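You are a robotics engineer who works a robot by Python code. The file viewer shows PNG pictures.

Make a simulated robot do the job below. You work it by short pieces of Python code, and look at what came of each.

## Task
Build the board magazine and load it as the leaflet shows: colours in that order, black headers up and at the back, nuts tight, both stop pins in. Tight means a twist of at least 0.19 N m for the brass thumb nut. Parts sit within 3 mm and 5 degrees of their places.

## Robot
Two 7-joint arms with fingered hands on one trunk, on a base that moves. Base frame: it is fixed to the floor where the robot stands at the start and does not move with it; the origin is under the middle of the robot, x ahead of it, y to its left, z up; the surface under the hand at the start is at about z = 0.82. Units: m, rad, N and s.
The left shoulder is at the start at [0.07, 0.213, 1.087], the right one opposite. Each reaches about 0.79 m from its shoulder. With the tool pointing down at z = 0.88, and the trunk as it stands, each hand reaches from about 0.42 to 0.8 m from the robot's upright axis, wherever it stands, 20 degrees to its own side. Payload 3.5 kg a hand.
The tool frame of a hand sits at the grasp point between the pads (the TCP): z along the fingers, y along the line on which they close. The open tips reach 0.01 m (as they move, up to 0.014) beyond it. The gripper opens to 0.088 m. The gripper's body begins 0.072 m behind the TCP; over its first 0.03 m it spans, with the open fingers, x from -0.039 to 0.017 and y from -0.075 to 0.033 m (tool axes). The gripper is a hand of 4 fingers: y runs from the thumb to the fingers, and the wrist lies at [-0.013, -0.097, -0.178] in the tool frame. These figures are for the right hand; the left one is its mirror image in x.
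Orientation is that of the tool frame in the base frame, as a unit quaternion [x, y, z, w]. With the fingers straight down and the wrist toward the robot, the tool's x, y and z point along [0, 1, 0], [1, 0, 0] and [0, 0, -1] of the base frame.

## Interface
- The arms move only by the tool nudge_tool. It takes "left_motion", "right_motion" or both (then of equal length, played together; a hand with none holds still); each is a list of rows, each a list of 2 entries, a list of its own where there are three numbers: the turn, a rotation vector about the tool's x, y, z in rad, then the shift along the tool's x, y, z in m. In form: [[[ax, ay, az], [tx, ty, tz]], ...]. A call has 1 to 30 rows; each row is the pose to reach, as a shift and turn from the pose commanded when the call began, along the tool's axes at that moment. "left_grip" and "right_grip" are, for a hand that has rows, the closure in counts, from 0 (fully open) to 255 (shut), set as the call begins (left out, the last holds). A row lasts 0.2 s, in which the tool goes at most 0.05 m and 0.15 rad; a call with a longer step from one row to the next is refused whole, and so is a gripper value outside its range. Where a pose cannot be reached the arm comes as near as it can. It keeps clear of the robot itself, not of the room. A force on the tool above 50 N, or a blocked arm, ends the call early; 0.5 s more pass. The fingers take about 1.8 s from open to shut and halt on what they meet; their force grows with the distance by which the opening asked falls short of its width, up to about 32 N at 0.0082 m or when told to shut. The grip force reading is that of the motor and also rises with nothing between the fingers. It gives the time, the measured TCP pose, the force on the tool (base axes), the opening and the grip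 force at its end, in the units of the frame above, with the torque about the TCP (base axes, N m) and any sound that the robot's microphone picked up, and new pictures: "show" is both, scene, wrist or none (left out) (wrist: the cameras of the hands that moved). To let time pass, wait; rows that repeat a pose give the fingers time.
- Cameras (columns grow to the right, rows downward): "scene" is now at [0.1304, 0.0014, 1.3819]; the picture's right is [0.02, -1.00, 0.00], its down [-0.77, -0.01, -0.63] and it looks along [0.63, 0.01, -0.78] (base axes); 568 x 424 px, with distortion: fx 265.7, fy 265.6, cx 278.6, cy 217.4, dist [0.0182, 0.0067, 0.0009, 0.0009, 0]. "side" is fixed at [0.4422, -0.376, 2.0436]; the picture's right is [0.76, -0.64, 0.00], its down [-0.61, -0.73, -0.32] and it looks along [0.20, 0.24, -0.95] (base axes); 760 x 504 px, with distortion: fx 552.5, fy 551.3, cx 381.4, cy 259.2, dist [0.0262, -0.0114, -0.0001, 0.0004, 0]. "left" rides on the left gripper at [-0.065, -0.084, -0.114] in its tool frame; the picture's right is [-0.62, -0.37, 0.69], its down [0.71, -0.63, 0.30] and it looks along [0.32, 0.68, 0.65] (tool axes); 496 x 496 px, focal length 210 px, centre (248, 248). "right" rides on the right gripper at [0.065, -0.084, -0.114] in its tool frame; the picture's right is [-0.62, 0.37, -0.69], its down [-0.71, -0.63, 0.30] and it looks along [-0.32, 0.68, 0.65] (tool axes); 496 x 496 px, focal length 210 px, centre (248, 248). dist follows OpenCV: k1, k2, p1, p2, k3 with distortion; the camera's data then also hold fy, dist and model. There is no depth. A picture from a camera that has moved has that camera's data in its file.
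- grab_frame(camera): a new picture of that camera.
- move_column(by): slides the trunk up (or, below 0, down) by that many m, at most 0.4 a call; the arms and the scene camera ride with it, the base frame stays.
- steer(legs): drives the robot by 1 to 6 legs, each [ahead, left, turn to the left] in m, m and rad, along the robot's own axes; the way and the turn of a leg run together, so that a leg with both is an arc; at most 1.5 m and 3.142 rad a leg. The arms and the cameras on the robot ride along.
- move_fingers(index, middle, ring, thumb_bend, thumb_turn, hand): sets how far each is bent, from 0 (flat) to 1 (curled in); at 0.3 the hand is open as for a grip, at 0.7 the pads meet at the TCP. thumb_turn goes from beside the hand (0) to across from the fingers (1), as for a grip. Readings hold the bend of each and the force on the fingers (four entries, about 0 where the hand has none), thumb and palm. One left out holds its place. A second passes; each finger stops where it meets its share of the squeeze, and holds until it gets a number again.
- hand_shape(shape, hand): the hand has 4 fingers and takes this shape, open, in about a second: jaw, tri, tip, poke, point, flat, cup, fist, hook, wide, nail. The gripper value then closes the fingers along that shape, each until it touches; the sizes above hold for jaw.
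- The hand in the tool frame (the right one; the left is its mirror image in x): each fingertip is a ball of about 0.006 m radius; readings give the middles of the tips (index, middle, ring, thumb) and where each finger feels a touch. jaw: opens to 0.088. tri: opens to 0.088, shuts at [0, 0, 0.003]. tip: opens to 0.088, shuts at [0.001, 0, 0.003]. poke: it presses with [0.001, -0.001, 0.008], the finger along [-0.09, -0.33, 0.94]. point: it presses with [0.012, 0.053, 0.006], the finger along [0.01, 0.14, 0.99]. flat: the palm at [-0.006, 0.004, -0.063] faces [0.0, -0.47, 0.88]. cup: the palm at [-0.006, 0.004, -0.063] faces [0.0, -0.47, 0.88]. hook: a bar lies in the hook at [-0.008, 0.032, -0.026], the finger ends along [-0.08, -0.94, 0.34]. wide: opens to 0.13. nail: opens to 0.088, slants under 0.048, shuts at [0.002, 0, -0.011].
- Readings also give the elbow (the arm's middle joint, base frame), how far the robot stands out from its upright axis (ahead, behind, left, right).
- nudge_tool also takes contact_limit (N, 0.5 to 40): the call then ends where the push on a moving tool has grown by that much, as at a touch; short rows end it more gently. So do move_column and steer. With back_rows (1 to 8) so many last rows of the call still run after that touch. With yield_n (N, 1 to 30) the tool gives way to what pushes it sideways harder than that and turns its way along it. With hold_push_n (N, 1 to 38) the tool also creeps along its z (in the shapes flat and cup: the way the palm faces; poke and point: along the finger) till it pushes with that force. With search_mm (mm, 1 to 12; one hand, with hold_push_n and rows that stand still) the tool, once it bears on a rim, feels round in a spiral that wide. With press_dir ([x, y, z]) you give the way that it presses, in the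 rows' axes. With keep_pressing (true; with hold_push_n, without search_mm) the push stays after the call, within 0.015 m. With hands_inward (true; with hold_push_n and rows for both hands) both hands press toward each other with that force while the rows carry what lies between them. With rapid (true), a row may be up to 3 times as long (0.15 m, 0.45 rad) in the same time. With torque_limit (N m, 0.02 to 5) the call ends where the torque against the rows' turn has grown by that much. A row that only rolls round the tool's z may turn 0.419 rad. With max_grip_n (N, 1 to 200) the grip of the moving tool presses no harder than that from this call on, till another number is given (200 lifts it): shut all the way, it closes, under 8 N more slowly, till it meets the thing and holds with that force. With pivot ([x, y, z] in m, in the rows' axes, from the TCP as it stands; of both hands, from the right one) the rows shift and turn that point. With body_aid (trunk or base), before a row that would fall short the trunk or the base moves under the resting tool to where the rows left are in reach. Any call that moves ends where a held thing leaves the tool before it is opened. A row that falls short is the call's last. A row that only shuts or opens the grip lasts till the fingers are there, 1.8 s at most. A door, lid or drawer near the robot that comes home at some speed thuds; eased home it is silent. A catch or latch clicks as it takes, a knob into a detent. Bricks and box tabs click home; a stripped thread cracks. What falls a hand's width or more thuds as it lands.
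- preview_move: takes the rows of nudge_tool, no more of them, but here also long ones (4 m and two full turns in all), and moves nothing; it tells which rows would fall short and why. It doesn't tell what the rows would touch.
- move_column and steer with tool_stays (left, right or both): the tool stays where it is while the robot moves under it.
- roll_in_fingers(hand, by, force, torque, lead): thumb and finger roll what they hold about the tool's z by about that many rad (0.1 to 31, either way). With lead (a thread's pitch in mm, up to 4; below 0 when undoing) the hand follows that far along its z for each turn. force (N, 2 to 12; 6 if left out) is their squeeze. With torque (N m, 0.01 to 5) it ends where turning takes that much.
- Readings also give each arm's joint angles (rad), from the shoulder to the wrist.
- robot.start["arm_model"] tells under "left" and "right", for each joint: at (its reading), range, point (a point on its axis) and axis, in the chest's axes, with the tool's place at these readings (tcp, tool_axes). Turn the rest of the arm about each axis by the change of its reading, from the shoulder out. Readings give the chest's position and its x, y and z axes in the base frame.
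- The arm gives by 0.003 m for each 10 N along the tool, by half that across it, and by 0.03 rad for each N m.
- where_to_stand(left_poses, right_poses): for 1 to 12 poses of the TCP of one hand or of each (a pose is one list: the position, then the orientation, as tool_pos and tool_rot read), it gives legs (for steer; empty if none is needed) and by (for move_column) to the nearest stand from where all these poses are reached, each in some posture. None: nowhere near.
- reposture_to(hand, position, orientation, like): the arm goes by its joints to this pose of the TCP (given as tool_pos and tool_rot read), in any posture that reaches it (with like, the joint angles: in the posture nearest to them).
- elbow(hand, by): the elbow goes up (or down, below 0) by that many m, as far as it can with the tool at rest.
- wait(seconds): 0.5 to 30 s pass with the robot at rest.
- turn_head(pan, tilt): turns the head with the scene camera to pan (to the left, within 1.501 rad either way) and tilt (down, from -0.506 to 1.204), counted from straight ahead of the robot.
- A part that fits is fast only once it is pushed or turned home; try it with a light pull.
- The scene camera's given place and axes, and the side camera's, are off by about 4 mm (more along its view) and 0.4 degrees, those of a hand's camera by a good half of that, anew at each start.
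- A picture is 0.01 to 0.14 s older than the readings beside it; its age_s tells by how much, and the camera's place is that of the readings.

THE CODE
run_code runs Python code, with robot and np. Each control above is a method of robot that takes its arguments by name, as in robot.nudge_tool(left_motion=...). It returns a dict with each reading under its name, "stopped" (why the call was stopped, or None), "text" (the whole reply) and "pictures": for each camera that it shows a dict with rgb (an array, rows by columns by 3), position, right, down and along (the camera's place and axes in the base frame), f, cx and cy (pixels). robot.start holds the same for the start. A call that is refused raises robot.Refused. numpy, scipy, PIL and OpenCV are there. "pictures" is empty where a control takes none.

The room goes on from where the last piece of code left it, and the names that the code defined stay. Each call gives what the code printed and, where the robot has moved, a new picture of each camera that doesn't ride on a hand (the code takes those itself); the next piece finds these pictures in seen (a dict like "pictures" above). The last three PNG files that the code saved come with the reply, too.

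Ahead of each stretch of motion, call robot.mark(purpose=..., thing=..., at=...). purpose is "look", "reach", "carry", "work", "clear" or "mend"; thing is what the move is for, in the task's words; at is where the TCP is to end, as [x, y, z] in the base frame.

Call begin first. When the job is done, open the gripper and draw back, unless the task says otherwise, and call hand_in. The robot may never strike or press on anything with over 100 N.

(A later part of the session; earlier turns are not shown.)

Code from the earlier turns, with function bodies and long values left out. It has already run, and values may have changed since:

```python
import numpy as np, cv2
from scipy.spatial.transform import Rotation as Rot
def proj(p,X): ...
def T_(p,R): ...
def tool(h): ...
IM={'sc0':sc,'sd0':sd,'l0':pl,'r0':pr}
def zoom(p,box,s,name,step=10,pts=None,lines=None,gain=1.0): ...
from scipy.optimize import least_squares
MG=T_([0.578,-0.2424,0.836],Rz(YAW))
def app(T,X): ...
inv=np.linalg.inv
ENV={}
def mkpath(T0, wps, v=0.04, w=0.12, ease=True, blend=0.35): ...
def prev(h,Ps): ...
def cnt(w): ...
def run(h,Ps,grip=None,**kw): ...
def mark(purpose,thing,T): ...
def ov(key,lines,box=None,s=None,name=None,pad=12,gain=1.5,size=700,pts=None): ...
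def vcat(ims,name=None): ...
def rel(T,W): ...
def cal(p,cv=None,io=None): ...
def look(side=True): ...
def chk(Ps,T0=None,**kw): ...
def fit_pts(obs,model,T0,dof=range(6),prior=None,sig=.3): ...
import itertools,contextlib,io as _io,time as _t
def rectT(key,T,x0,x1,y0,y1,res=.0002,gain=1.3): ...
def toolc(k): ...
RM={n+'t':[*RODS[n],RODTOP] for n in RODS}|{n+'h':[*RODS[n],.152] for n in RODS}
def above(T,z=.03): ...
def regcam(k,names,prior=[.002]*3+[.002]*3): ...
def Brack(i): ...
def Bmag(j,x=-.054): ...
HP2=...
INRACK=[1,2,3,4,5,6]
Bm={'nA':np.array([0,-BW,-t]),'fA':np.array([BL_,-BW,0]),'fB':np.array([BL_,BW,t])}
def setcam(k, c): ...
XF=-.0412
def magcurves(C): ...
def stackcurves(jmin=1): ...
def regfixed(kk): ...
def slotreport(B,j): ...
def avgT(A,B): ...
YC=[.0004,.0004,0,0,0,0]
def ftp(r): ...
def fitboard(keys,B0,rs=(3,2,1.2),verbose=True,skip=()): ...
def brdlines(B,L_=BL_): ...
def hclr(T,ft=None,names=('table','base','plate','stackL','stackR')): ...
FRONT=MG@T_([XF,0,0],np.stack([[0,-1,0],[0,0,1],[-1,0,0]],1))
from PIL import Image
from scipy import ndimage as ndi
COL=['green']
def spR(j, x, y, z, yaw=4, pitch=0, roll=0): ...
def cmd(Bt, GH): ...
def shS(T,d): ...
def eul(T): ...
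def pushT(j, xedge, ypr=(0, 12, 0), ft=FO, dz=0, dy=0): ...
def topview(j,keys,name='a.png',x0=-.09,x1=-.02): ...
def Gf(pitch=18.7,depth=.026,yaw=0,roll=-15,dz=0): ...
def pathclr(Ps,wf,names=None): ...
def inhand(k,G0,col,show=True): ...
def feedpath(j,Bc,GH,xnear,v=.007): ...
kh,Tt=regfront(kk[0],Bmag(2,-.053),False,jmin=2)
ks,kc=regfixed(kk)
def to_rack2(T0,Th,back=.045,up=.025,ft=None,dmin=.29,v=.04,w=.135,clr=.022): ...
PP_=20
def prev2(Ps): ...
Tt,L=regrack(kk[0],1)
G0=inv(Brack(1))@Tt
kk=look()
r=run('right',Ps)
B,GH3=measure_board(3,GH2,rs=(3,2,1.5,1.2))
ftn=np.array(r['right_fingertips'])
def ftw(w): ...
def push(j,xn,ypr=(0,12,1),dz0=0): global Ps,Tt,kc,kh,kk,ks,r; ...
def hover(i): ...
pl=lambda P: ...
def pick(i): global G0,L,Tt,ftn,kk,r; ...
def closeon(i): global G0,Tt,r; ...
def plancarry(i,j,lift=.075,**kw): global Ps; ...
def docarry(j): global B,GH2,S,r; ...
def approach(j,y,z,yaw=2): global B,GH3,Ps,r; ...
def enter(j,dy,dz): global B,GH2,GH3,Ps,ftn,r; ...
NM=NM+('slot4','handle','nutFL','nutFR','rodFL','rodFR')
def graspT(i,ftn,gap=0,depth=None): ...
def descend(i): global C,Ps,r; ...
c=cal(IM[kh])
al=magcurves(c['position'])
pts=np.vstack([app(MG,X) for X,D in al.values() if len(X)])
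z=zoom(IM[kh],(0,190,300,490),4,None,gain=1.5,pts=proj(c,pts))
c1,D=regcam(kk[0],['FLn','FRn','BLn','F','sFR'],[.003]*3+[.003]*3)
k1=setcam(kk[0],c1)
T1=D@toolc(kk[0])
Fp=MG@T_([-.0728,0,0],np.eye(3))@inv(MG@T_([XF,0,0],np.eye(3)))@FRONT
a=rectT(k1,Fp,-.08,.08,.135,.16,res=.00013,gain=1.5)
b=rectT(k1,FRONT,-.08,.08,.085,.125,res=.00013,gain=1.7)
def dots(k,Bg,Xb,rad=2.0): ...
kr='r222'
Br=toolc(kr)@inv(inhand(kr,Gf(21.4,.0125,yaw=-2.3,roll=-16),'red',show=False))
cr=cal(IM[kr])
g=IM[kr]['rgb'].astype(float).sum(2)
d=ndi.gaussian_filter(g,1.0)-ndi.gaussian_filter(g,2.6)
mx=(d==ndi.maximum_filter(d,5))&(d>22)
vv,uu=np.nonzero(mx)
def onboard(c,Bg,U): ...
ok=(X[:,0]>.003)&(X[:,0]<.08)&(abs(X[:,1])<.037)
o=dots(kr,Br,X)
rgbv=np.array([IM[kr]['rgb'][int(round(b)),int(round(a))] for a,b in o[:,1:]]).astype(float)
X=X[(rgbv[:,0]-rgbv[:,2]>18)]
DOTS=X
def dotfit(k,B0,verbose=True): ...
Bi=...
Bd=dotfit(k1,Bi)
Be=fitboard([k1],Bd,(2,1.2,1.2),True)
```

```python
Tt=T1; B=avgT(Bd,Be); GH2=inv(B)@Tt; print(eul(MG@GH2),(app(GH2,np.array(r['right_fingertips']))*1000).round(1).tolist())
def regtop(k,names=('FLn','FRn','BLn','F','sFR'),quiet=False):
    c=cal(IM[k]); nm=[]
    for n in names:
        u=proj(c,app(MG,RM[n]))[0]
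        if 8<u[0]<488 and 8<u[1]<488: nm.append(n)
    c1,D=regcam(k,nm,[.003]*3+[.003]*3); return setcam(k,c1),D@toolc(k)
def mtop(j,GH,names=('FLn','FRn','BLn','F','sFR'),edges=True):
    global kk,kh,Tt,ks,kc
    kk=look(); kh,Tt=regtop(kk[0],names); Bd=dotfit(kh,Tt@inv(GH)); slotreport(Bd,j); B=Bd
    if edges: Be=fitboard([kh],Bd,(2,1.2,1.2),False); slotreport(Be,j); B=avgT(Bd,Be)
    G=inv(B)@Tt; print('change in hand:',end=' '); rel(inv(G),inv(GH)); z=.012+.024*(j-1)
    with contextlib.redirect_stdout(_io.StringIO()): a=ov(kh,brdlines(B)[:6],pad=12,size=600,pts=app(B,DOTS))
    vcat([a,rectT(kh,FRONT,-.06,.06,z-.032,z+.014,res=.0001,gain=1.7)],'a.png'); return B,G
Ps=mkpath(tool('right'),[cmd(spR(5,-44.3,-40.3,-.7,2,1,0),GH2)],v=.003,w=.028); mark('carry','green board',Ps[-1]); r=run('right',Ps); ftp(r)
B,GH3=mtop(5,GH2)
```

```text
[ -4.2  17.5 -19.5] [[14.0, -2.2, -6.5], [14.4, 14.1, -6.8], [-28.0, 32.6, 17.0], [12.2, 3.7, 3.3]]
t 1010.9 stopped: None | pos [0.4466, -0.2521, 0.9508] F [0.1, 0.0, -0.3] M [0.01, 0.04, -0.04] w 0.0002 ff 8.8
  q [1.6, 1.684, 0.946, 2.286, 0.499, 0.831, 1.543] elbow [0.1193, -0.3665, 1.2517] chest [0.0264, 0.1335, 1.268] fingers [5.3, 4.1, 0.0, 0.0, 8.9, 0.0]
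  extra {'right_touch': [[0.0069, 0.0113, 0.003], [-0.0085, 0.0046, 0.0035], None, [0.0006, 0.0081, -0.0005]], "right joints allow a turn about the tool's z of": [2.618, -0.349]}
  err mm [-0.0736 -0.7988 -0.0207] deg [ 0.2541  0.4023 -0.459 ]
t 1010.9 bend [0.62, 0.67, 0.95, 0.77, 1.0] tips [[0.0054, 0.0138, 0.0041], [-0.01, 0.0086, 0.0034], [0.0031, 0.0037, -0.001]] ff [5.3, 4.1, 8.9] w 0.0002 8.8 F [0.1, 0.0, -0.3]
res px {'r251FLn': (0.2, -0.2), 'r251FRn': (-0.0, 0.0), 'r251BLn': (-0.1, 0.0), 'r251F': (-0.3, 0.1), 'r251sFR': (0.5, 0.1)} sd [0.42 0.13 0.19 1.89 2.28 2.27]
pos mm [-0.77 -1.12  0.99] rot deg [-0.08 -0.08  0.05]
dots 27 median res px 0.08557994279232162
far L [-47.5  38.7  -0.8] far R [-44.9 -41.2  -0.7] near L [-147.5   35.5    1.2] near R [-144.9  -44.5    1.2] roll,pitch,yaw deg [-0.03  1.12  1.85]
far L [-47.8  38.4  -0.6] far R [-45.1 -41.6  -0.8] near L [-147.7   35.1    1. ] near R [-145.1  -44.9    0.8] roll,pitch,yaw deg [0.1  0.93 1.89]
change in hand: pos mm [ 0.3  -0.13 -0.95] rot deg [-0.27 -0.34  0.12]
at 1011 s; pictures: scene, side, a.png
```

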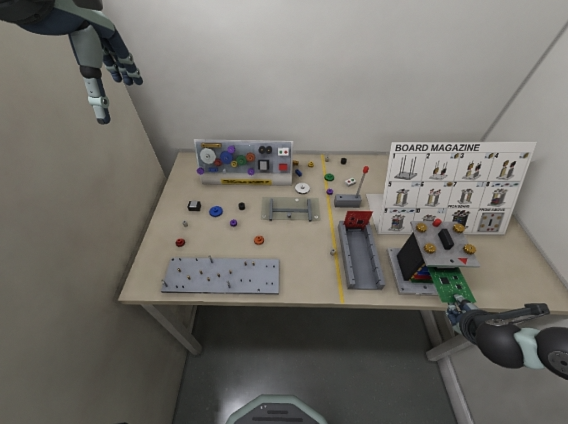

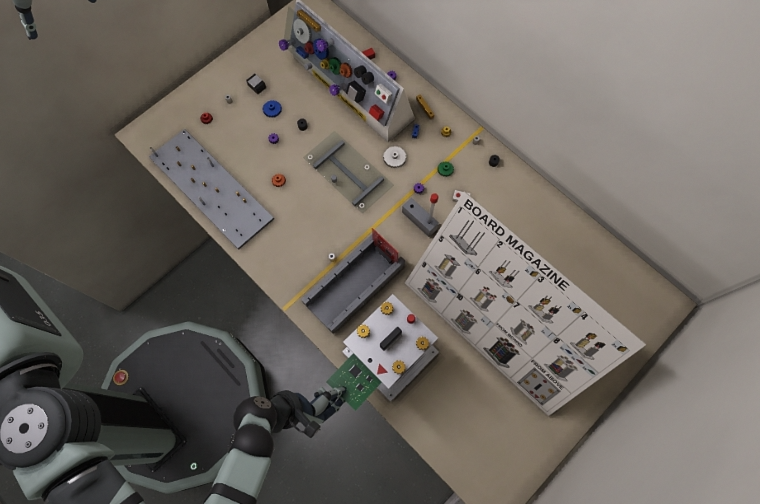

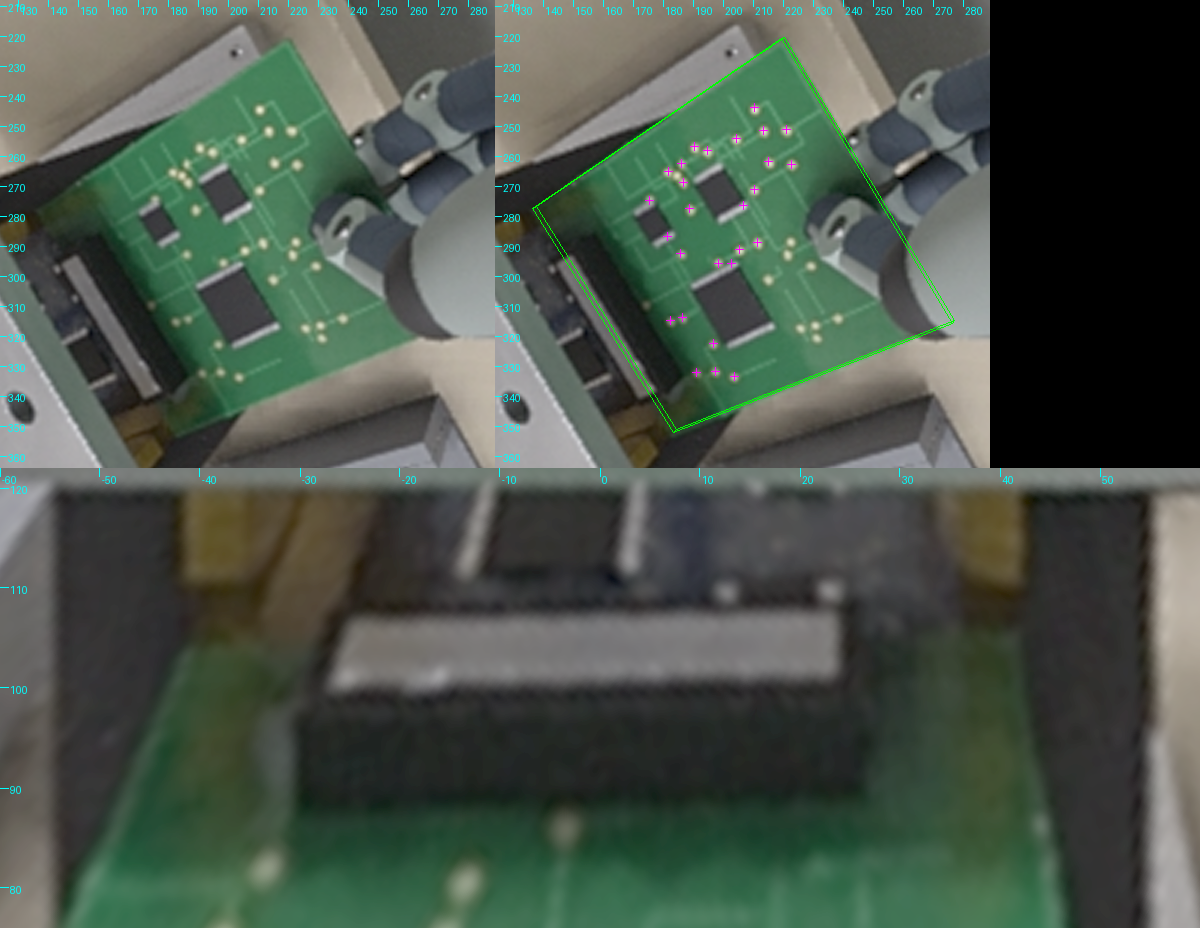

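```python
def enter2(j,dy,dz,edges=False):
    global r,B,GH3,GH2,Ps,ftn
    GH2=avgT(GH2,GH3); T0=tool('right')
    Ps=[shS(T0,[x,dy*f,dz*f]) for x,f in((.7,.7),(2.3,1),(5,1),(8,1),(11,1),(14,1),(16,1))]
    mark('carry',COL[0]+' board',Ps[-1]); r=run('right',Ps); ftp(r)
    B,GH3=mtop(j,GH2,edges=edges); ftn=np.array(r['right_fingertips'])
enter2(5,1.2,0)
YC[4]=YC[5]=-.0004
for xn in(-.105,-.1,-.097,-.095):
    W=feedpath(5,Tt@inv(GH2),GH2,xn); print(xn,hclr(W[-1],ftn,NM)[0],hclr(W[-1],ftw(.02),NM)[0],hclr(shS(W[-1],[-1,0,-3]),ftw(.02),NM)[0],hclr(shS(W[-1],[-1,0,-4]),ftw(.014),NM)[0])
```

```text
t 1012.5 stopped: None | pos [0.4626, -0.2468, 0.9517] F [0.0, -0.4, -0.4] M [0.01, 0.01, 0.04] w 0.0002 ff 9.2
  q [1.62, 1.618, 0.956, 2.248, 0.552, 0.82, 1.616] elbow [0.1412, -0.3661, 1.2491] chest [0.0265, 0.1335, 1.268] fingers [5.3, 4.1, 0.1, 0.0, 8.8, 0.1]
  extra {'right_touch': [[0.0069, 0.0113, 0.003], [-0.0077, 0.0051, 0.0033], None, [0.0008, 0.0076, 0.0002]], "right joints allow a turn about the tool's z of": [2.618, -0.349]}
  err mm [0.1334 2.9147 0.9   ] deg [-0. -0.  0.]
t 1012.5 bend [0.62, 0.67, 0.95, 0.77, 1.0] tips [[0.0053, 0.0155, 0.0041], [-0.01, 0.0086, 0.0034], [0.0031, 0.0037, -0.001]] ff [5.3, 4.1, 8.8] w 0.0002 9.2 F [0.0, -0.4, -0.4]
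res px {'r252FLn': (0.4, -0.1), 'r252FRn': (-0.0, 0.0), 'r252BLn': (-0.2, -0.1), 'r252F': (-0.3, 0.0), 'r252sFR': (0.5, 0.1)} sd [0.38 0.13 0.19 2.   2.44 2.38]
pos mm [ 0.15 -0.99 -0.39] rot deg [-0.09 -0.1   0.08]
dots 25 median res px 0.1090008961281086
far L [-30.8  40.7  -0.7] far R [-28.1 -39.2  -1.4] near L [-130.7   37.3    1.9] near R [-128.   -42.6    1.3] roll,pitch,yaw deg [0.45 1.53 1.95]
change in hand: pos mm [ 0.34  0.11 -0.32] rot deg [0.26 0.39 0.11]
-0.105 (27.9, 'plate', 21) (12.8, 'plate', 20) (15.6, 'plate', 21) (18.4, 'plate', 21)
-0.1 (24.2, 'plate', 22) (8.9, 'plate', 21) (11.4, 'plate', 21) (14.5, 'plate', 21)
-0.097 (21.7, 'plate', 22) (6.5, 'plate', 21) (9.2, 'plate', 21) (12.4, 'plate', 21)
-0.095 (20.1, 'plate', 22) (4.9, 'plate', 21) (7.8, 'plate', 21) (11.2, 'plate', 21)
at 1013 s; pictures: scene, side, a.png
```

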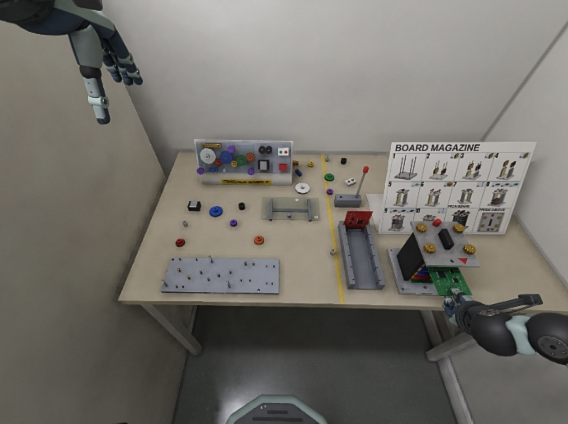

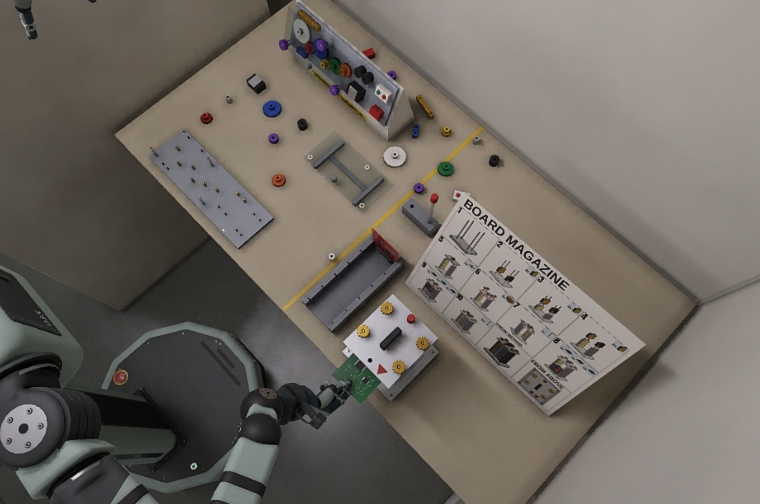

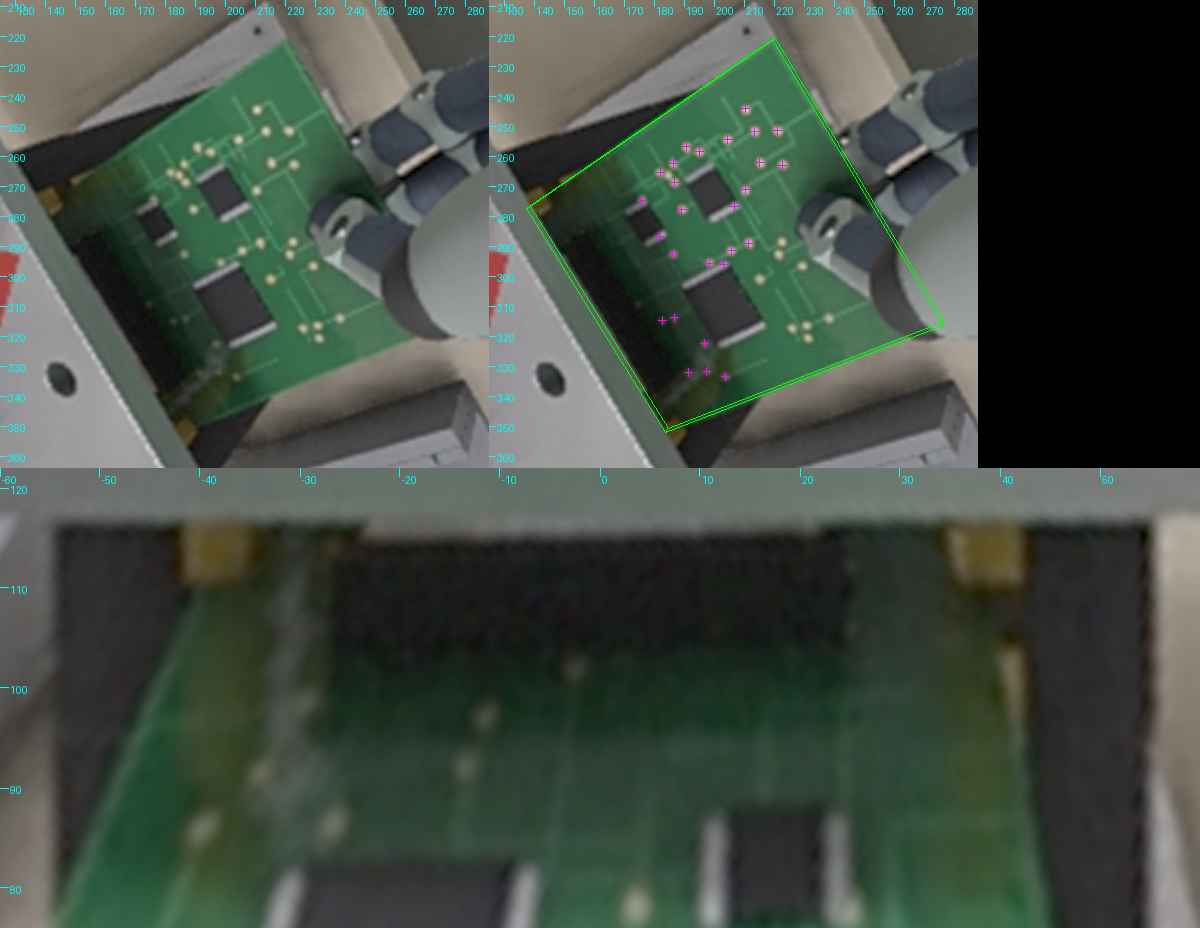

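```python
GH2=avgT(GH2,GH3)
def tv(j,x0=-.13,x1=-.03,name='a.png'):
    global ks,kc
    ks,kc=regfixed(kk); topview(j,[kh,kc,ks],name=name,x0=x0,x1=x1)
def feed2(j,xn):
    global r,kk,kh,Tt,Ps
    C=tool('right')@inv(Tt); W=feedpath(j,Tt@inv(GH2),GH2,xn); Ps=mkpath(tool('right'),[C@T for T in W],v=.006,w=.025); prev('right',Ps)
    mark('carry',COL[0]+' board',Ps[-1]); r=run('right',Ps); ftp(r)
    kk=look(); kh,Tt=regtop(kk[0]); slotreport(Tt@inv(GH2),j); tv(j,name='b.png')
    return np.linalg.norm(r['right_wrist_force'])<3 and not r['stopped']
def letgo2(j,xn,w=.016,D=((-.3,0,-2.5),(-.8,0,-5),(-2,0,-7),(-8,0,-7.5),(-16,0,-7.5),(-23,0,-7.3),(-27,0,-7))):
    global r,kk,kh,Tt,Ps,ftn
    W=[shS(Tt,d) for d in D]; pathclr(W,lambda i:ftw(w),NM); C=tool('right')@inv(Tt); Ps=[C@T for T in W]
    mark('clear',COL[0]+' board',Ps[-1]); r=run('right',Ps,grip=cnt(w)); ftp(r); ftn=np.array(r['right_fingertips'])
    kk=look(); kh,Tt=regtop(kk[0]); print((app(inv(Bmag(j,0))@Tt,ftn)*1000).round(1).tolist()); tv(j)
if feed2(5,-.098): letgo2(5,-.098)
```

```text
every row is in reach
t 1014.2 stopped: None | pos [0.4928, -0.2437, 0.9491] F [-0.5, 0.0, -1.0] M [-0.02, 0.01, 0.01] w 0.0002 ff 9.4
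  q [1.623, 1.48, 0.948, 2.166, 0.559, 0.848, 1.731] elbow [0.1799, -0.3599, 1.255] chest [0.0268, 0.1336, 1.268] fingers [5.4, 4.0, 0.0, 0.0, 9.0, 0.0]
  extra {'right_touch': [[0.0063, 0.0108, 0.0023], [-0.0072, 0.0066, 0.0033], None, [0.0011, 0.0082, 0.0009]], "right joints allow a turn about the tool's z of": [1.745, -1.745]}
  err mm [-1.248  -1.0615 -0.5995] deg [-0.2159 -0.2498  0.2432]
t 1014.2 bend [0.62, 0.67, 0.95, 0.77, 1.0] tips [[0.0053, 0.0155, 0.0041], [-0.01, 0.0086, 0.0034], [0.0031, 0.0037, -0.001]] ff [5.4, 4.0, 9.0] w 0.0002 9.4 F [-0.5, 0.0, -1.0]
res px {'r253FLn': (0.4, -0.1), 'r253FRn': (-0.1, -0.1), 'r253BLn': (-0.1, -0.0), 'r253F': (-0.3, 0.2), 'r253sFR': (0.3, 0.1)} sd [0.31 0.12 0.17 1.9  2.18 2.11]
pos mm [-1.18  0.31  0.4 ] rot deg [-0.06 -0.08  0.04]
far L [ 1.8 40.  -0.7] far R [  1.9 -40.   -0.3] near L [-98.2  39.8  -0.9] near R [-98.1 -40.2  -0.5] roll,pitch,yaw deg [-0.29 -0.15  0.12]
[(11.4, 'plate', 0, 21), (27.8, 'slot4', 1, 10)]
t 1016.1 stopped: None | pos [0.4656, -0.2463, 0.9422] F [-0.8, 0.1, -0.7] M [0.02, -0.01, -0.01] w 0.0124 ff 0.0
  q [1.59, 1.564, 0.904, 2.225, 0.433, 0.881, 1.607] elbow [0.1548, -0.3663, 1.2523] chest [0.0264, 0.1336, 1.268] fingers [0.0, 0.1, 0.0, 0.1, 0.1, 0.0]
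  extra {"right joints allow a turn about the tool's z of": [1.745, -0.349]}
  err mm [-0.2972 -0.5821  0.1829] deg [-0.0423  0.0933  0.1669]
t 1016.1 bend [0.61, 0.62, 0.95, 0.65, 1.0] tips [[0.0069, 0.0147, 0.0041], [-0.0094, 0.0139, 0.0045], [0.0004, -0.0108, 0.0017]] ff [0.0, 0.1, 0.1] w 0.0124 0.0 F [-0.8, 0.1, -0.7]
res px {'r254FLn': (0.4, -0.1), 'r254FRn': (-0.1, 0.1), 'r254BLn': (-0.2, -0.1), 'r254F': (-0.2, 0.1), 'r254sFR': (0.4, 0.0)} sd [0.34 0.13 0.16 1.74 2.15 2.31]
pos mm [-0.11 -0.26 -0.41] rot deg [ 0.   -0.09  0.08]
[[-111.3, -5.0, -13.8], [-111.2, 10.6, -18.8], [-153.2, 31.6, 9.6], [-106.1, 9.8, 7.4]]
at 1016 s; pictures: scene, side
```

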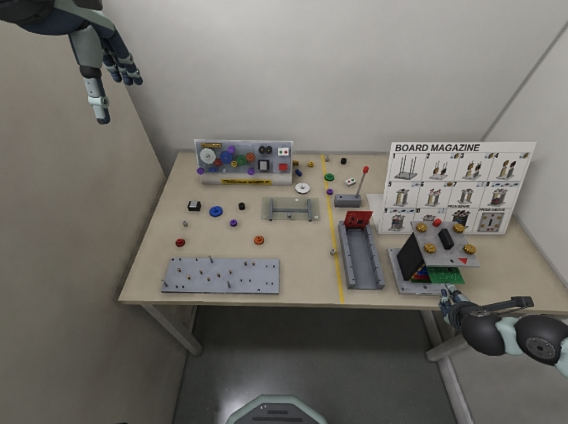

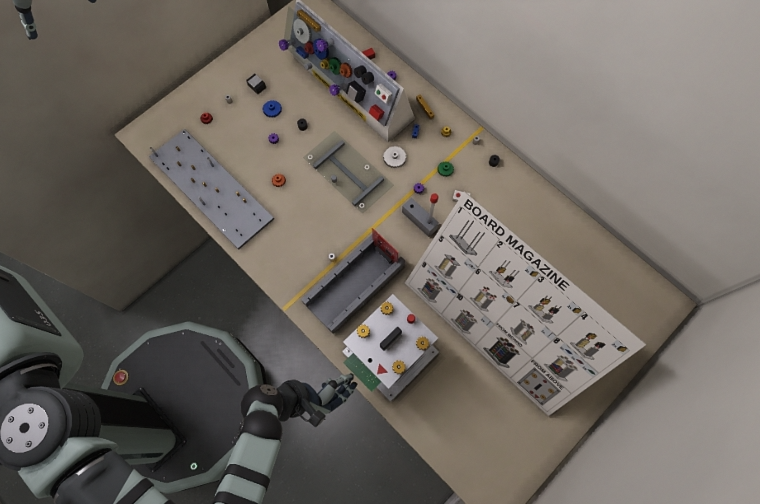

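```python
def tv(j,x0=-.13,x1=-.03,name='a.png'):
    global ks,kc
    ks,kc=regfixed(kk); topview(j,[kh,kc],name=name,x0=x0,x1=x1)
tv(5); Bs=dotfit(kh,Bmag(5,-.098)@T_([0,0,-.003],Rot.from_euler('Y',-1.8,degrees=True).as_matrix())); slotreport(Bs,5)
def planopen(j,xn,dz,ypr=(0,0,1)):
    global Ps
    Tb=pushT(j,xn-.006,ypr,ft=ftw(.088),dz=dz,dy=-.002); W=mkpath(Tt,[Tb],v=.0075,w=.06); C=tool('right')@inv(Tt); Ps=[C@T for T in W]
    for lag in(-1,1.5): pathclr(W,lambda i:ftw(np.clip(.013+.0098*(i+1+lag),.013,.088)),NM)
    for i,T in enumerate(W): w=min(.088,.013+.0098*(i+1)); print((app(inv(Bmag(j,0))@T,ftw(w)[[0,1,3]])*1000).round(1).tolist())
    prev('right',Ps+[C@pushT(j,-.05,ypr,ft=ftw(.088))])
planopen(5,-.098,-.003)
```

```text
dots 19 median res px 0.09140623102693723
far L [ 3.6 40.2  0.4] far R [  4.  -39.8  -0.1] near L [-96.3  39.7  -3.7] near R [-95.9 -40.3  -4.2] roll,pitch,yaw deg [ 0.36 -2.36  0.3 ]
[(23.7, 'plate', 3, 20), (53.1, 'slot4', 0, 10)]
[(21.0, 'plate', 2, 20), (53.9, 'nutFL', 2, 20), (54.2, 'slot4', 7, 10)]
[[-112.3, -6.2, -13.8], [-112.8, 7.8, -18.6], [-103.5, 11.5, 15.5]]
[[-113.1, -8.0, -13.9], [-113.5, 6.1, -18.4], [-102.7, 11.3, 25.2]]
[[-113.7, -9.5, -13.4], [-113.9, 4.8, -17.4], [-102.6, 10.5, 35.9]]
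[[-113.9, -10.6, -13.0], [-114.1, 3.8, -16.5], [-102.8, 9.3, 46.7]]
[[-113.9, -11.2, -12.6], [-114.1, 3.3, -15.6], [-103.6, 7.7, 57.7]]
[[-113.7, -11.5, -12.2], [-113.8, 3.1, -14.7], [-104.8, 5.6, 68.6]]
[[-113.2, -11.3, -11.8], [-113.2, 3.4, -13.8], [-106.5, 3.1, 79.5]]
[[-112.2, -10.6, -9.7], [-112.2, 4.1, -11.1], [-108.5, 0.1, 88.6]]
[[-110.9, -9.8, -5.1], [-110.9, 5.0, -6.1], [-110.3, -2.7, 93.5]]
[[-110.2, -9.4, -2.7], [-110.2, 5.4, -3.3], [-111.2, -4.1, 96.1]]
every row is in reach
at 1016 s; pictures: scene, side, a.png
```

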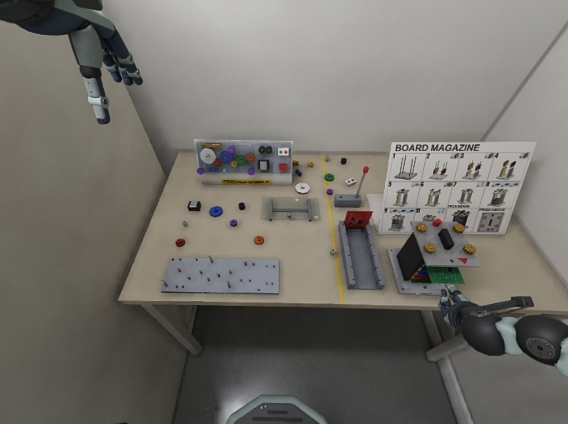

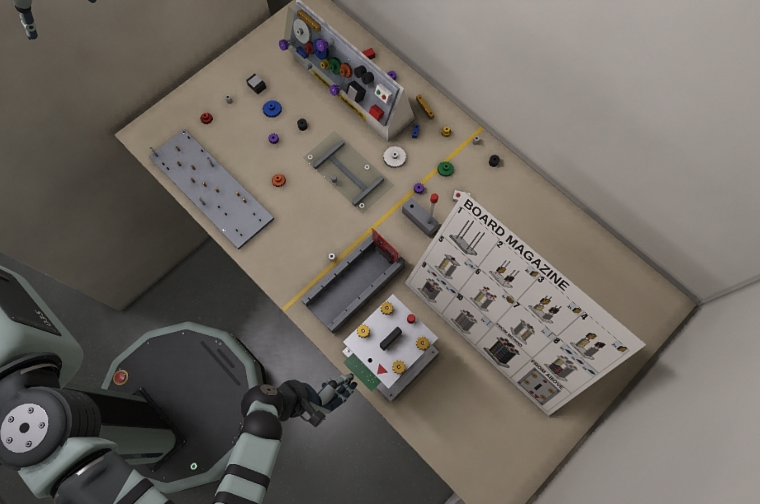

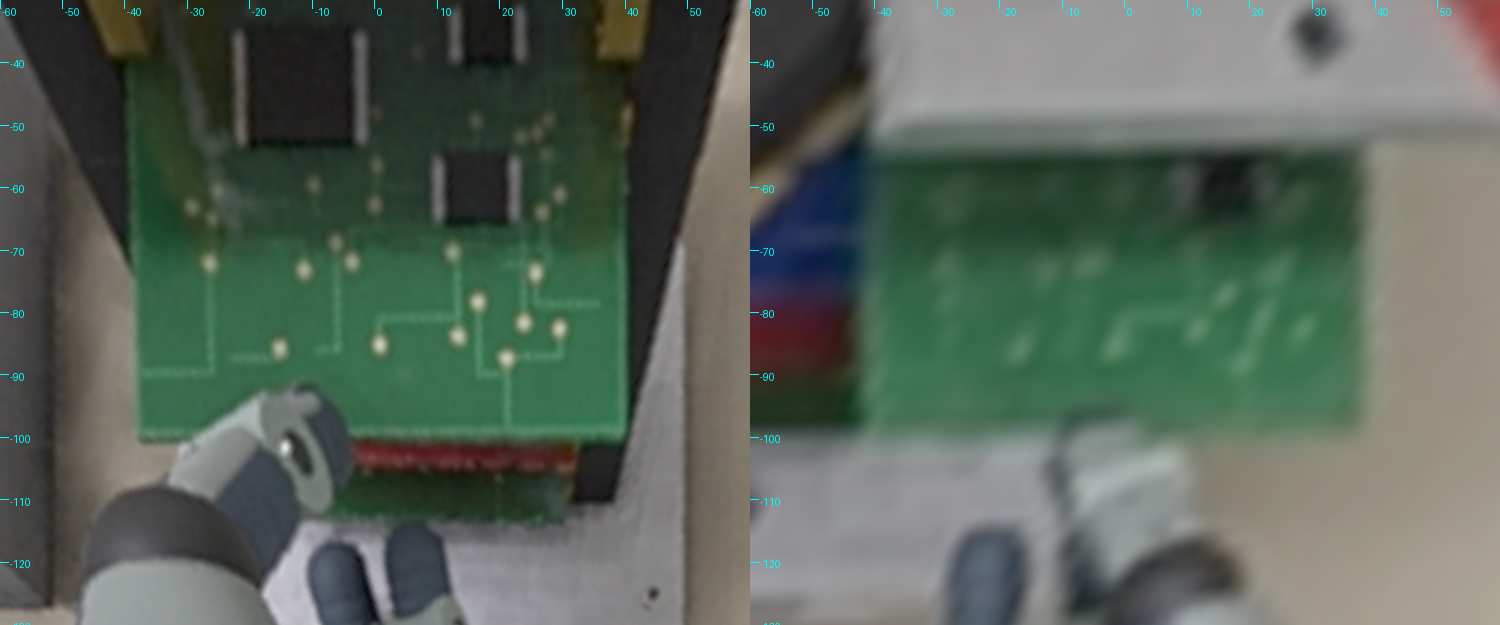

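```python
def doopen(j):
    global r,kk,kh,Tt,ftn
    mark('reach',COL[0]+' board',Ps[-1]); r=run('right',Ps,grip=0); ftp(r); ftn=(np.array(r['right_fingertips'])+ftw(.088))/2
    kk=look(); kh,Tt=regtop(kk[0]); print((app(inv(Bmag(j,0))@Tt,ftn)*1000).round(1).tolist(),eul(Tt)); tv(j)
    Image.fromarray(IM[kk[0]]['rgb']).resize((992,992),Image.LANCZOS).save('b.png')
doopen(5)
```

```text
t 1018.4 stopped: None | pos [0.464, -0.256, 0.9897] F [0.3, -0.1, 0.0] M [-0.02, -0.03, -0.02] w 0.0818 ff 0.0
  q [1.592, 1.881, 0.84, 2.222, -0.045, 0.396, 1.354] elbow [0.0598, -0.3636, 1.2448] chest [0.0259, 0.1335, 1.268] fingers [0.0, 0.0, 0.1, 0.1, 0.1, 0.0]
  extra {"right joints allow a turn about the tool's z of": [2.443, -0.524]}
  err mm [-0.1116  0.3913 -0.8704] deg [-0.1747 -0.2084 -0.1288]
t 1018.4 bend [0.31, 0.3, 0.95, 0.34, 0.97] tips [[0.008, 0.0479, 0.0027], [-0.0076, 0.0495, 0.0043], [0.0003, -0.0504, 0.0013]] ff [0.0, 0.0, 0.1] w 0.0818 0.0 F [0.3, -0.1, 0.0]
res px {'r255FLn': (-1.0, -0.2), 'r255FRn': (-0.8, 0.1), 'r255BLn': (2.2, -2.6), 'r255F': (1.6, 0.3), 'r255sFR': (0.0, 0.0)} sd [1.49 0.5  0.62 3.12 9.88 3.06]
pos mm [-5.26 -0.5   2.67] rot deg [ 0.24 -1.89  0.03]
[[-107.0, -9.4, -3.0], [-106.2, 5.9, -4.1], [-159.1, 18.5, 51.8], [-105.4, -3.1, 95.6]] [0.1 1.6 0.6]
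at 1019 s; pictures: scene, side, a.png, b.png
```

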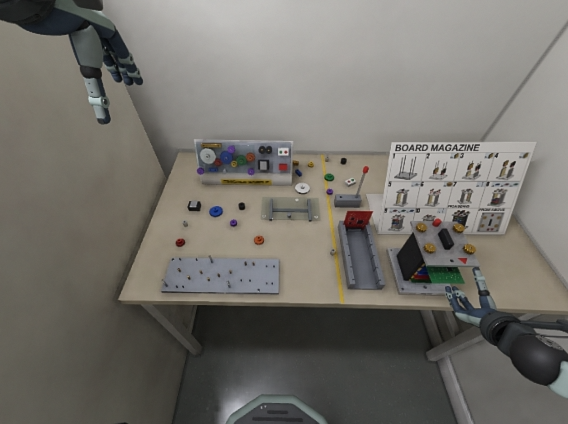

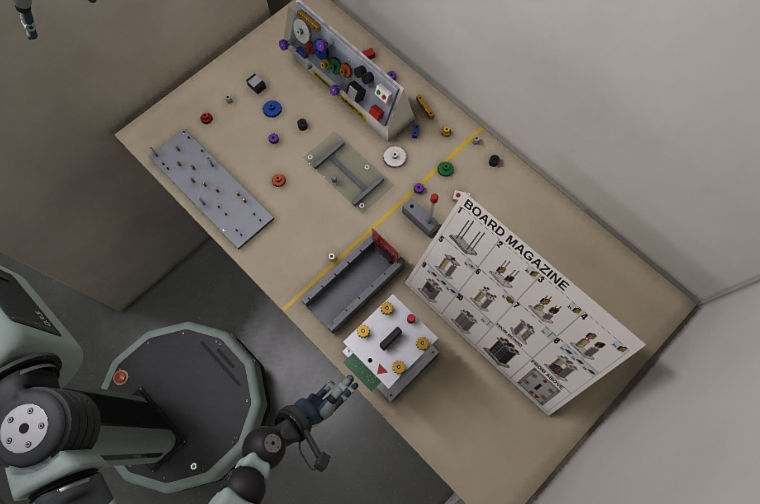

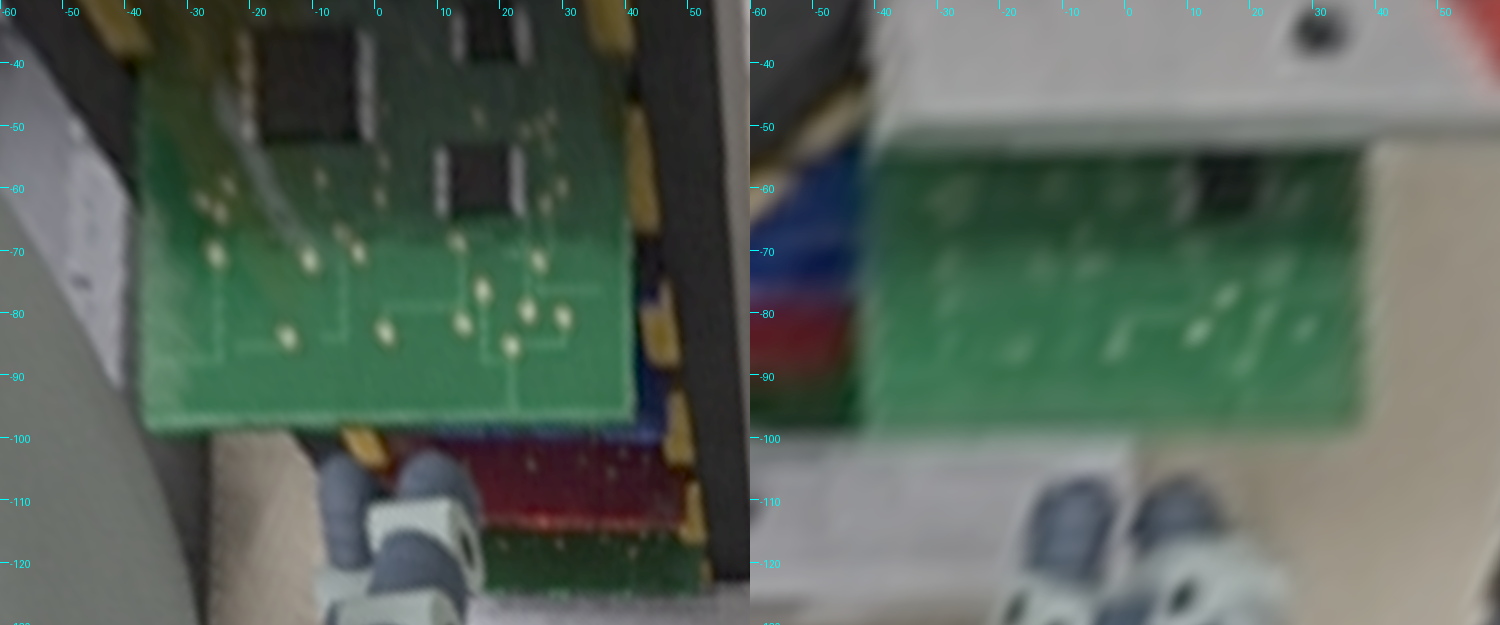

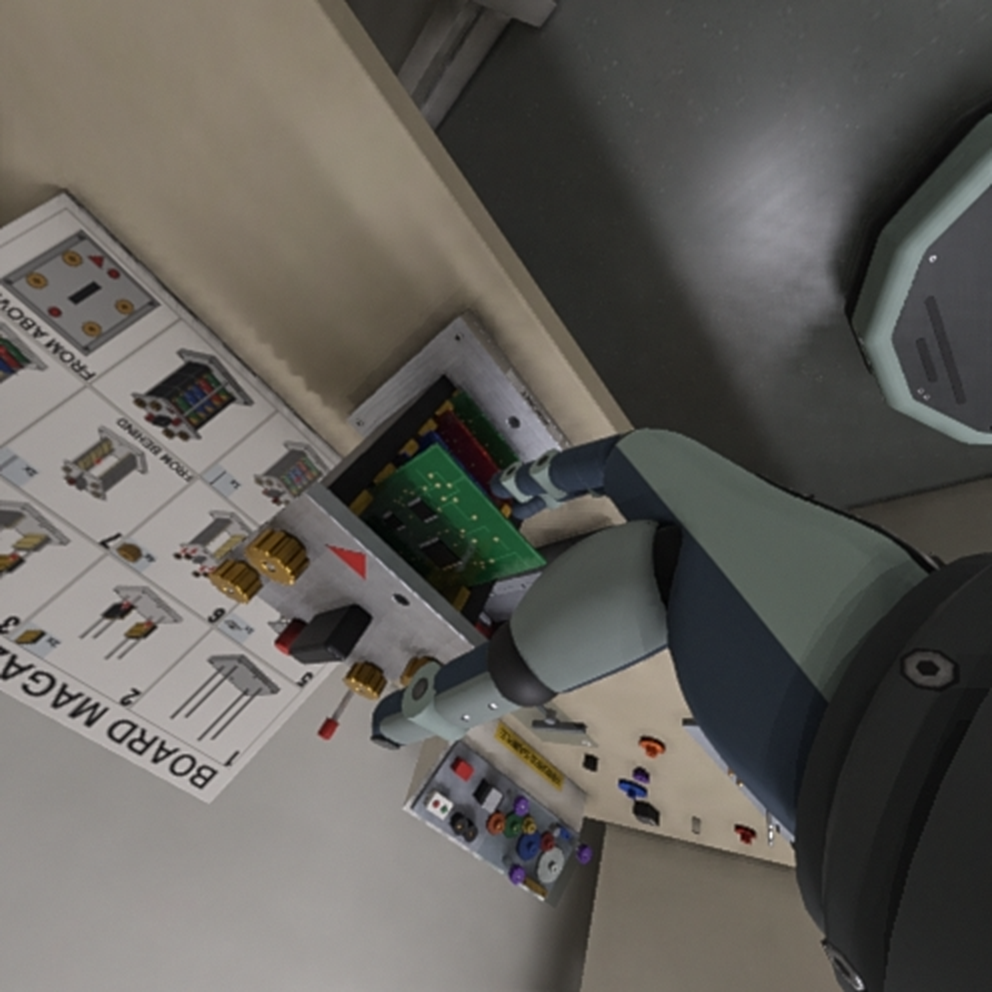

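```python
import inspect
kk=look()
kh,Tt=regtop(kk[0],names=('FRn','F','sFR','sBR','bF'))
print(Tt, tool('right'))
```

```text
res px {'r256FRn': (-0.1, -0.2), 'r256F': (0.1, 0.1), 'r256sFR': (0.1, -0.2), 'r256sBR': (0.2, 0.3), 'r256bF': (-0.2, 0.1)} sd [0.67 0.27 0.43 2.25 2.47 2.78]
pos mm [ 0.34 -1.1   0.27] rot deg [-0.3   0.02 -0.05]
[[ 0.0767  0.0019  0.9971  0.464 ]
 [-0.9967  0.0271  0.0766 -0.2563]
 [-0.0269 -0.9996  0.004   0.9904]
 [ 0.      0.      0.      1.    ]] [[ 0.076   0.0035  0.9971  0.464 ]
 [-0.997   0.0141  0.0759 -0.256 ]
 [-0.0138 -0.9999  0.0045  0.9897]
 [ 0.      0.      0.      1.    ]]
at 1021 s; pictures: none, as the robot has not moved
```

```python
print((app(inv(Bmag(5,0))@Tt,ftn)*1000).round(1).tolist(), COL)
push(5,-.0965,ypr=(0,0,1),dz0=-.0035)
```

```text
[[-111.5, -9.7, -2.5], [-110.7, 5.5, -3.4], [-165.4, 17.3, 51.0], [-113.1, -5.0, 96.1]] ['green']
[(13.4, 'plate', 11, 30), (16.9, 'slot4', 11, 10)]
every row is in reach
t 1026.2 stopped: stopped in row 12 (right hand): the force on the tool changed by as much as was asked; the commanded pose now lies on the row's line, as far along as the tool got | pos [0.5179, -0.2531, 0.994] F [-1.9, 0.2, -0.8] M [-0.02, 0.04, 0.02] w 0.0818 ff 0.1
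  q [1.653, 1.702, 0.867, 2.108, 0.031, 0.431, 1.504] elbow [0.1144, -0.3669, 1.2494] chest [0.0253, 0.1346, 1.2687] fingers [0.1, 1.4, 0.1, 0.0, 0.1, 0.0]
  extra {'right_touch': [None, [-0.0069, 0.0499, 0.0094], None, None], "right joints allow a turn about the tool's z of": [1.222, -0.698], 'stopped in row 12 (right hand)': "the force on the tool changed by as much as was asked; the commanded pose now lies on the row's line, as far along as the tool got"}
  err mm [-0.5486 -0.7142  1.0992] deg [0.3718 0.0964 0.077 ]
t 1026.2 bend [0.31, 0.3, 0.95, 0.34, 0.97] tips [[0.008, 0.0479, 0.0027], [-0.0085, 0.0502, 0.0024], [0.0003, -0.0504, 0.0013]] ff [0.1, 1.4, 0.1] w 0.0818 0.1 F [-1.9, 0.2, -0.8]
[None, [-0.0069, 0.0499, 0.0094], None, None]
[[-57.3, -9.9, 0.8], [-57.6, 6.7, -1.4], [-105.6, 18.6, 54.5], [-59.0, -3.2, 99.1]] [-0.  -0.2  0.6]
at 1026 s; pictures: scene, side, a.png
```

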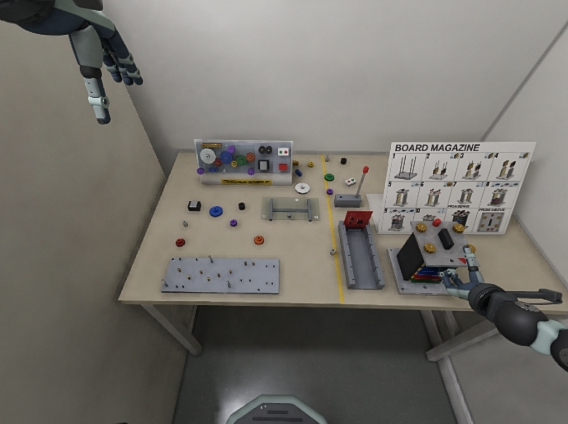

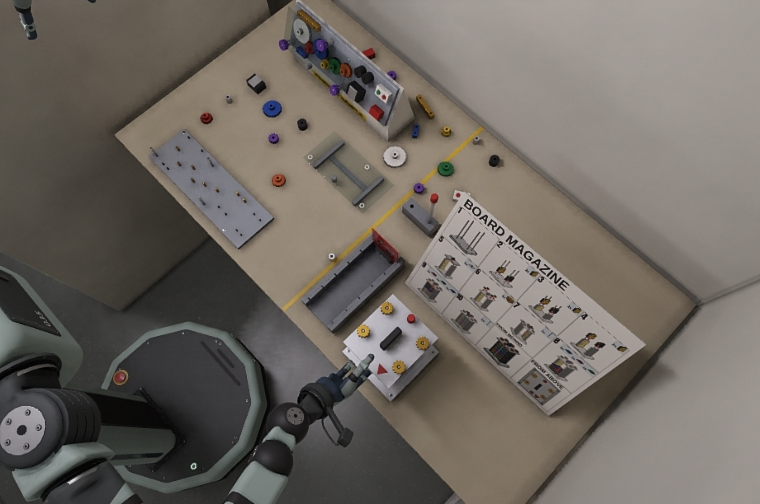

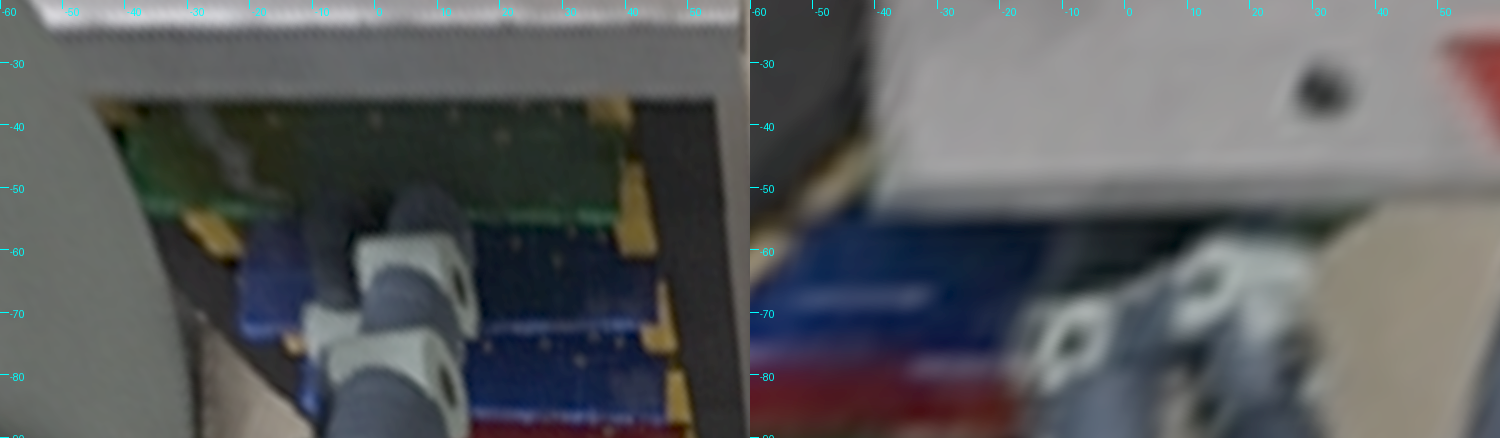

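```python
ENV['slot5']=(inv(Bmag(5,-.053)@T_([.05,0,0],np.eye(3))),np.array([.05,.04,.0008]))
print(NM, INRACK)
NM=tuple(NM)+('slot5',) if 'slot5' not in NM else NM
```

```text
('table', 'base', 'plate', 'stackL', 'stackR', 'slot1', 'slot2', 'slot3', 'slot4', 'handle', 'nutFL', 'nutFR', 'rodFL', 'rodFR') [6]
at 1026 s; pictures: none, as the robot has not moved
```

```python
COL[0]='red'; PD=.0105; i=6
Th=hover(6); T0=tool('right')
Ps2=to_rack2(T0,Th,back=.06)
print(len(Ps2))
for T in Ps2: print((app(inv(MG),T[:3,3])*1000).round(0), eul(T))
chk(Ps2,nofing=True)
for lag in (-1,0,1.5):
    pathclr(Ps2,lambda i:ftw(np.clip(.088-.0098*(i+1+lag),.018,.088)))
Tg=Brack(6)@Gf(PP_,PD,yaw=-2,dz=-.003)
prev2(Ps2[1::2]+[Tg,above(Tg,.12)])
```

```text
cost 0.018 [[0.631, -0.118, 1.02, -0.0, -0.0, 0.0], [0.556, -0.166, 1.052, -0.003, -0.001, -0.0], [0.493, -0.213, 1.047, -0.004, 0.001, -0.002]]
28
[-78.  -4. 159.] [0.1 0.  0.6]
[-110.   -2.  163.] [ 1.5 -0.1 -1.6]
[-113.    3.  170.] [ 5.7 -0.3 -7.8]
[-108.    9.  177.] [  9.9   0.1 -14.1]
[-103.   15.  184.] [ 14.1   0.8 -20.3]
[-97.  21. 191.] [ 18.1   2.1 -26.4]
[-92.  26. 198.] [ 22.    3.7 -32.4]
[-86.  32. 205.] [ 25.7   5.7 -38.1]
[-80.  38. 210.] [ 29.2   8.1 -43.6]
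[-71.  44. 212.] [ 32.6  10.7 -48.6]
[-61.  50. 212.] [ 35.9  13.6 -53. ]
[-52.  56. 213.] [ 38.8  16.8 -56.5]
[-42.  63. 214.] [ 41.5  20.2 -59. ]
[-33.  69. 214.] [ 43.9  23.9 -59.9]
[-23.  75. 215.] [ 46.   27.8 -59.3]
[-12.  81. 213.] [ 47.8  31.8 -57.3]
[  0.  88. 209.] [ 49.1  36.  -53.9]
[ 12.  95. 204.] [ 50.   40.2 -49.7]
[ 25. 102. 199.] [ 50.3  44.5 -44.8]
[ 37. 109. 194.] [ 50.   48.8 -39.5]
[ 50. 116. 189.] [ 48.9  53.  -33.8]
[ 63. 123. 183.] [ 46.7  57.2 -28. ]
[ 79. 131. 175.] [ 42.9  61.  -21.9]
[ 95. 139. 166.] [ 37.3  64.5 -15.8]
[111. 148. 158.] [29.2 67.3 -9.7]
[127. 156. 149.] [18.7 69.2 -3.5]
[141. 164. 132.] [ 8.4 69.9  1.7]
[145. 165. 115.] [ 5.5 69.9  3.1]
84 rows; ik err 0.0002; margin 0.23; q [ 1.56  0.75  0.97  1.34  0.05  0.28 -1.29] elbow [ 0.353 -0.24   1.25 ] 
   [(0.045, 'handle', 'hand', 49), (0.048, 'nutFL', 'hand', 46), (0.048, 'plate', 'hand', 0), (0.05, 'rodFL', 'hand', 50), (0.051, 'nutBL', 'hand', 59), (0.052, 'rodBL', 'hand', 60)]
[(15.7, 'brd6', 27, 20), (15.8, 'slot5', 0, 0), (16.9, 'plate', 4, 0), (23.3, 'nutFL', 11, 13), (26.1, 'rodFL', 12, 12), (26.4, 'slot4', 0, 10)]
[(15.7, 'brd6', 27, 20), (16.0, 'slot5', 0, 10), (18.8, 'plate', 4, 0), (23.3, 'nutFL', 11, 13), (26.1, 'rodFL', 12, 12), (30.0, 'nutBL', 17, 11)]
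[(15.7, 'brd6', 27, 20), (16.3, 'plate', 0, 0), (18.3, 'slot5', 0, 10), (23.3, 'nutFL', 11, 13), (26.1, 'rodFL', 12, 12), (30.0, 'nutBL', 17, 11)]
16 every row is in reach
at 1028 s; pictures: scene, side
```

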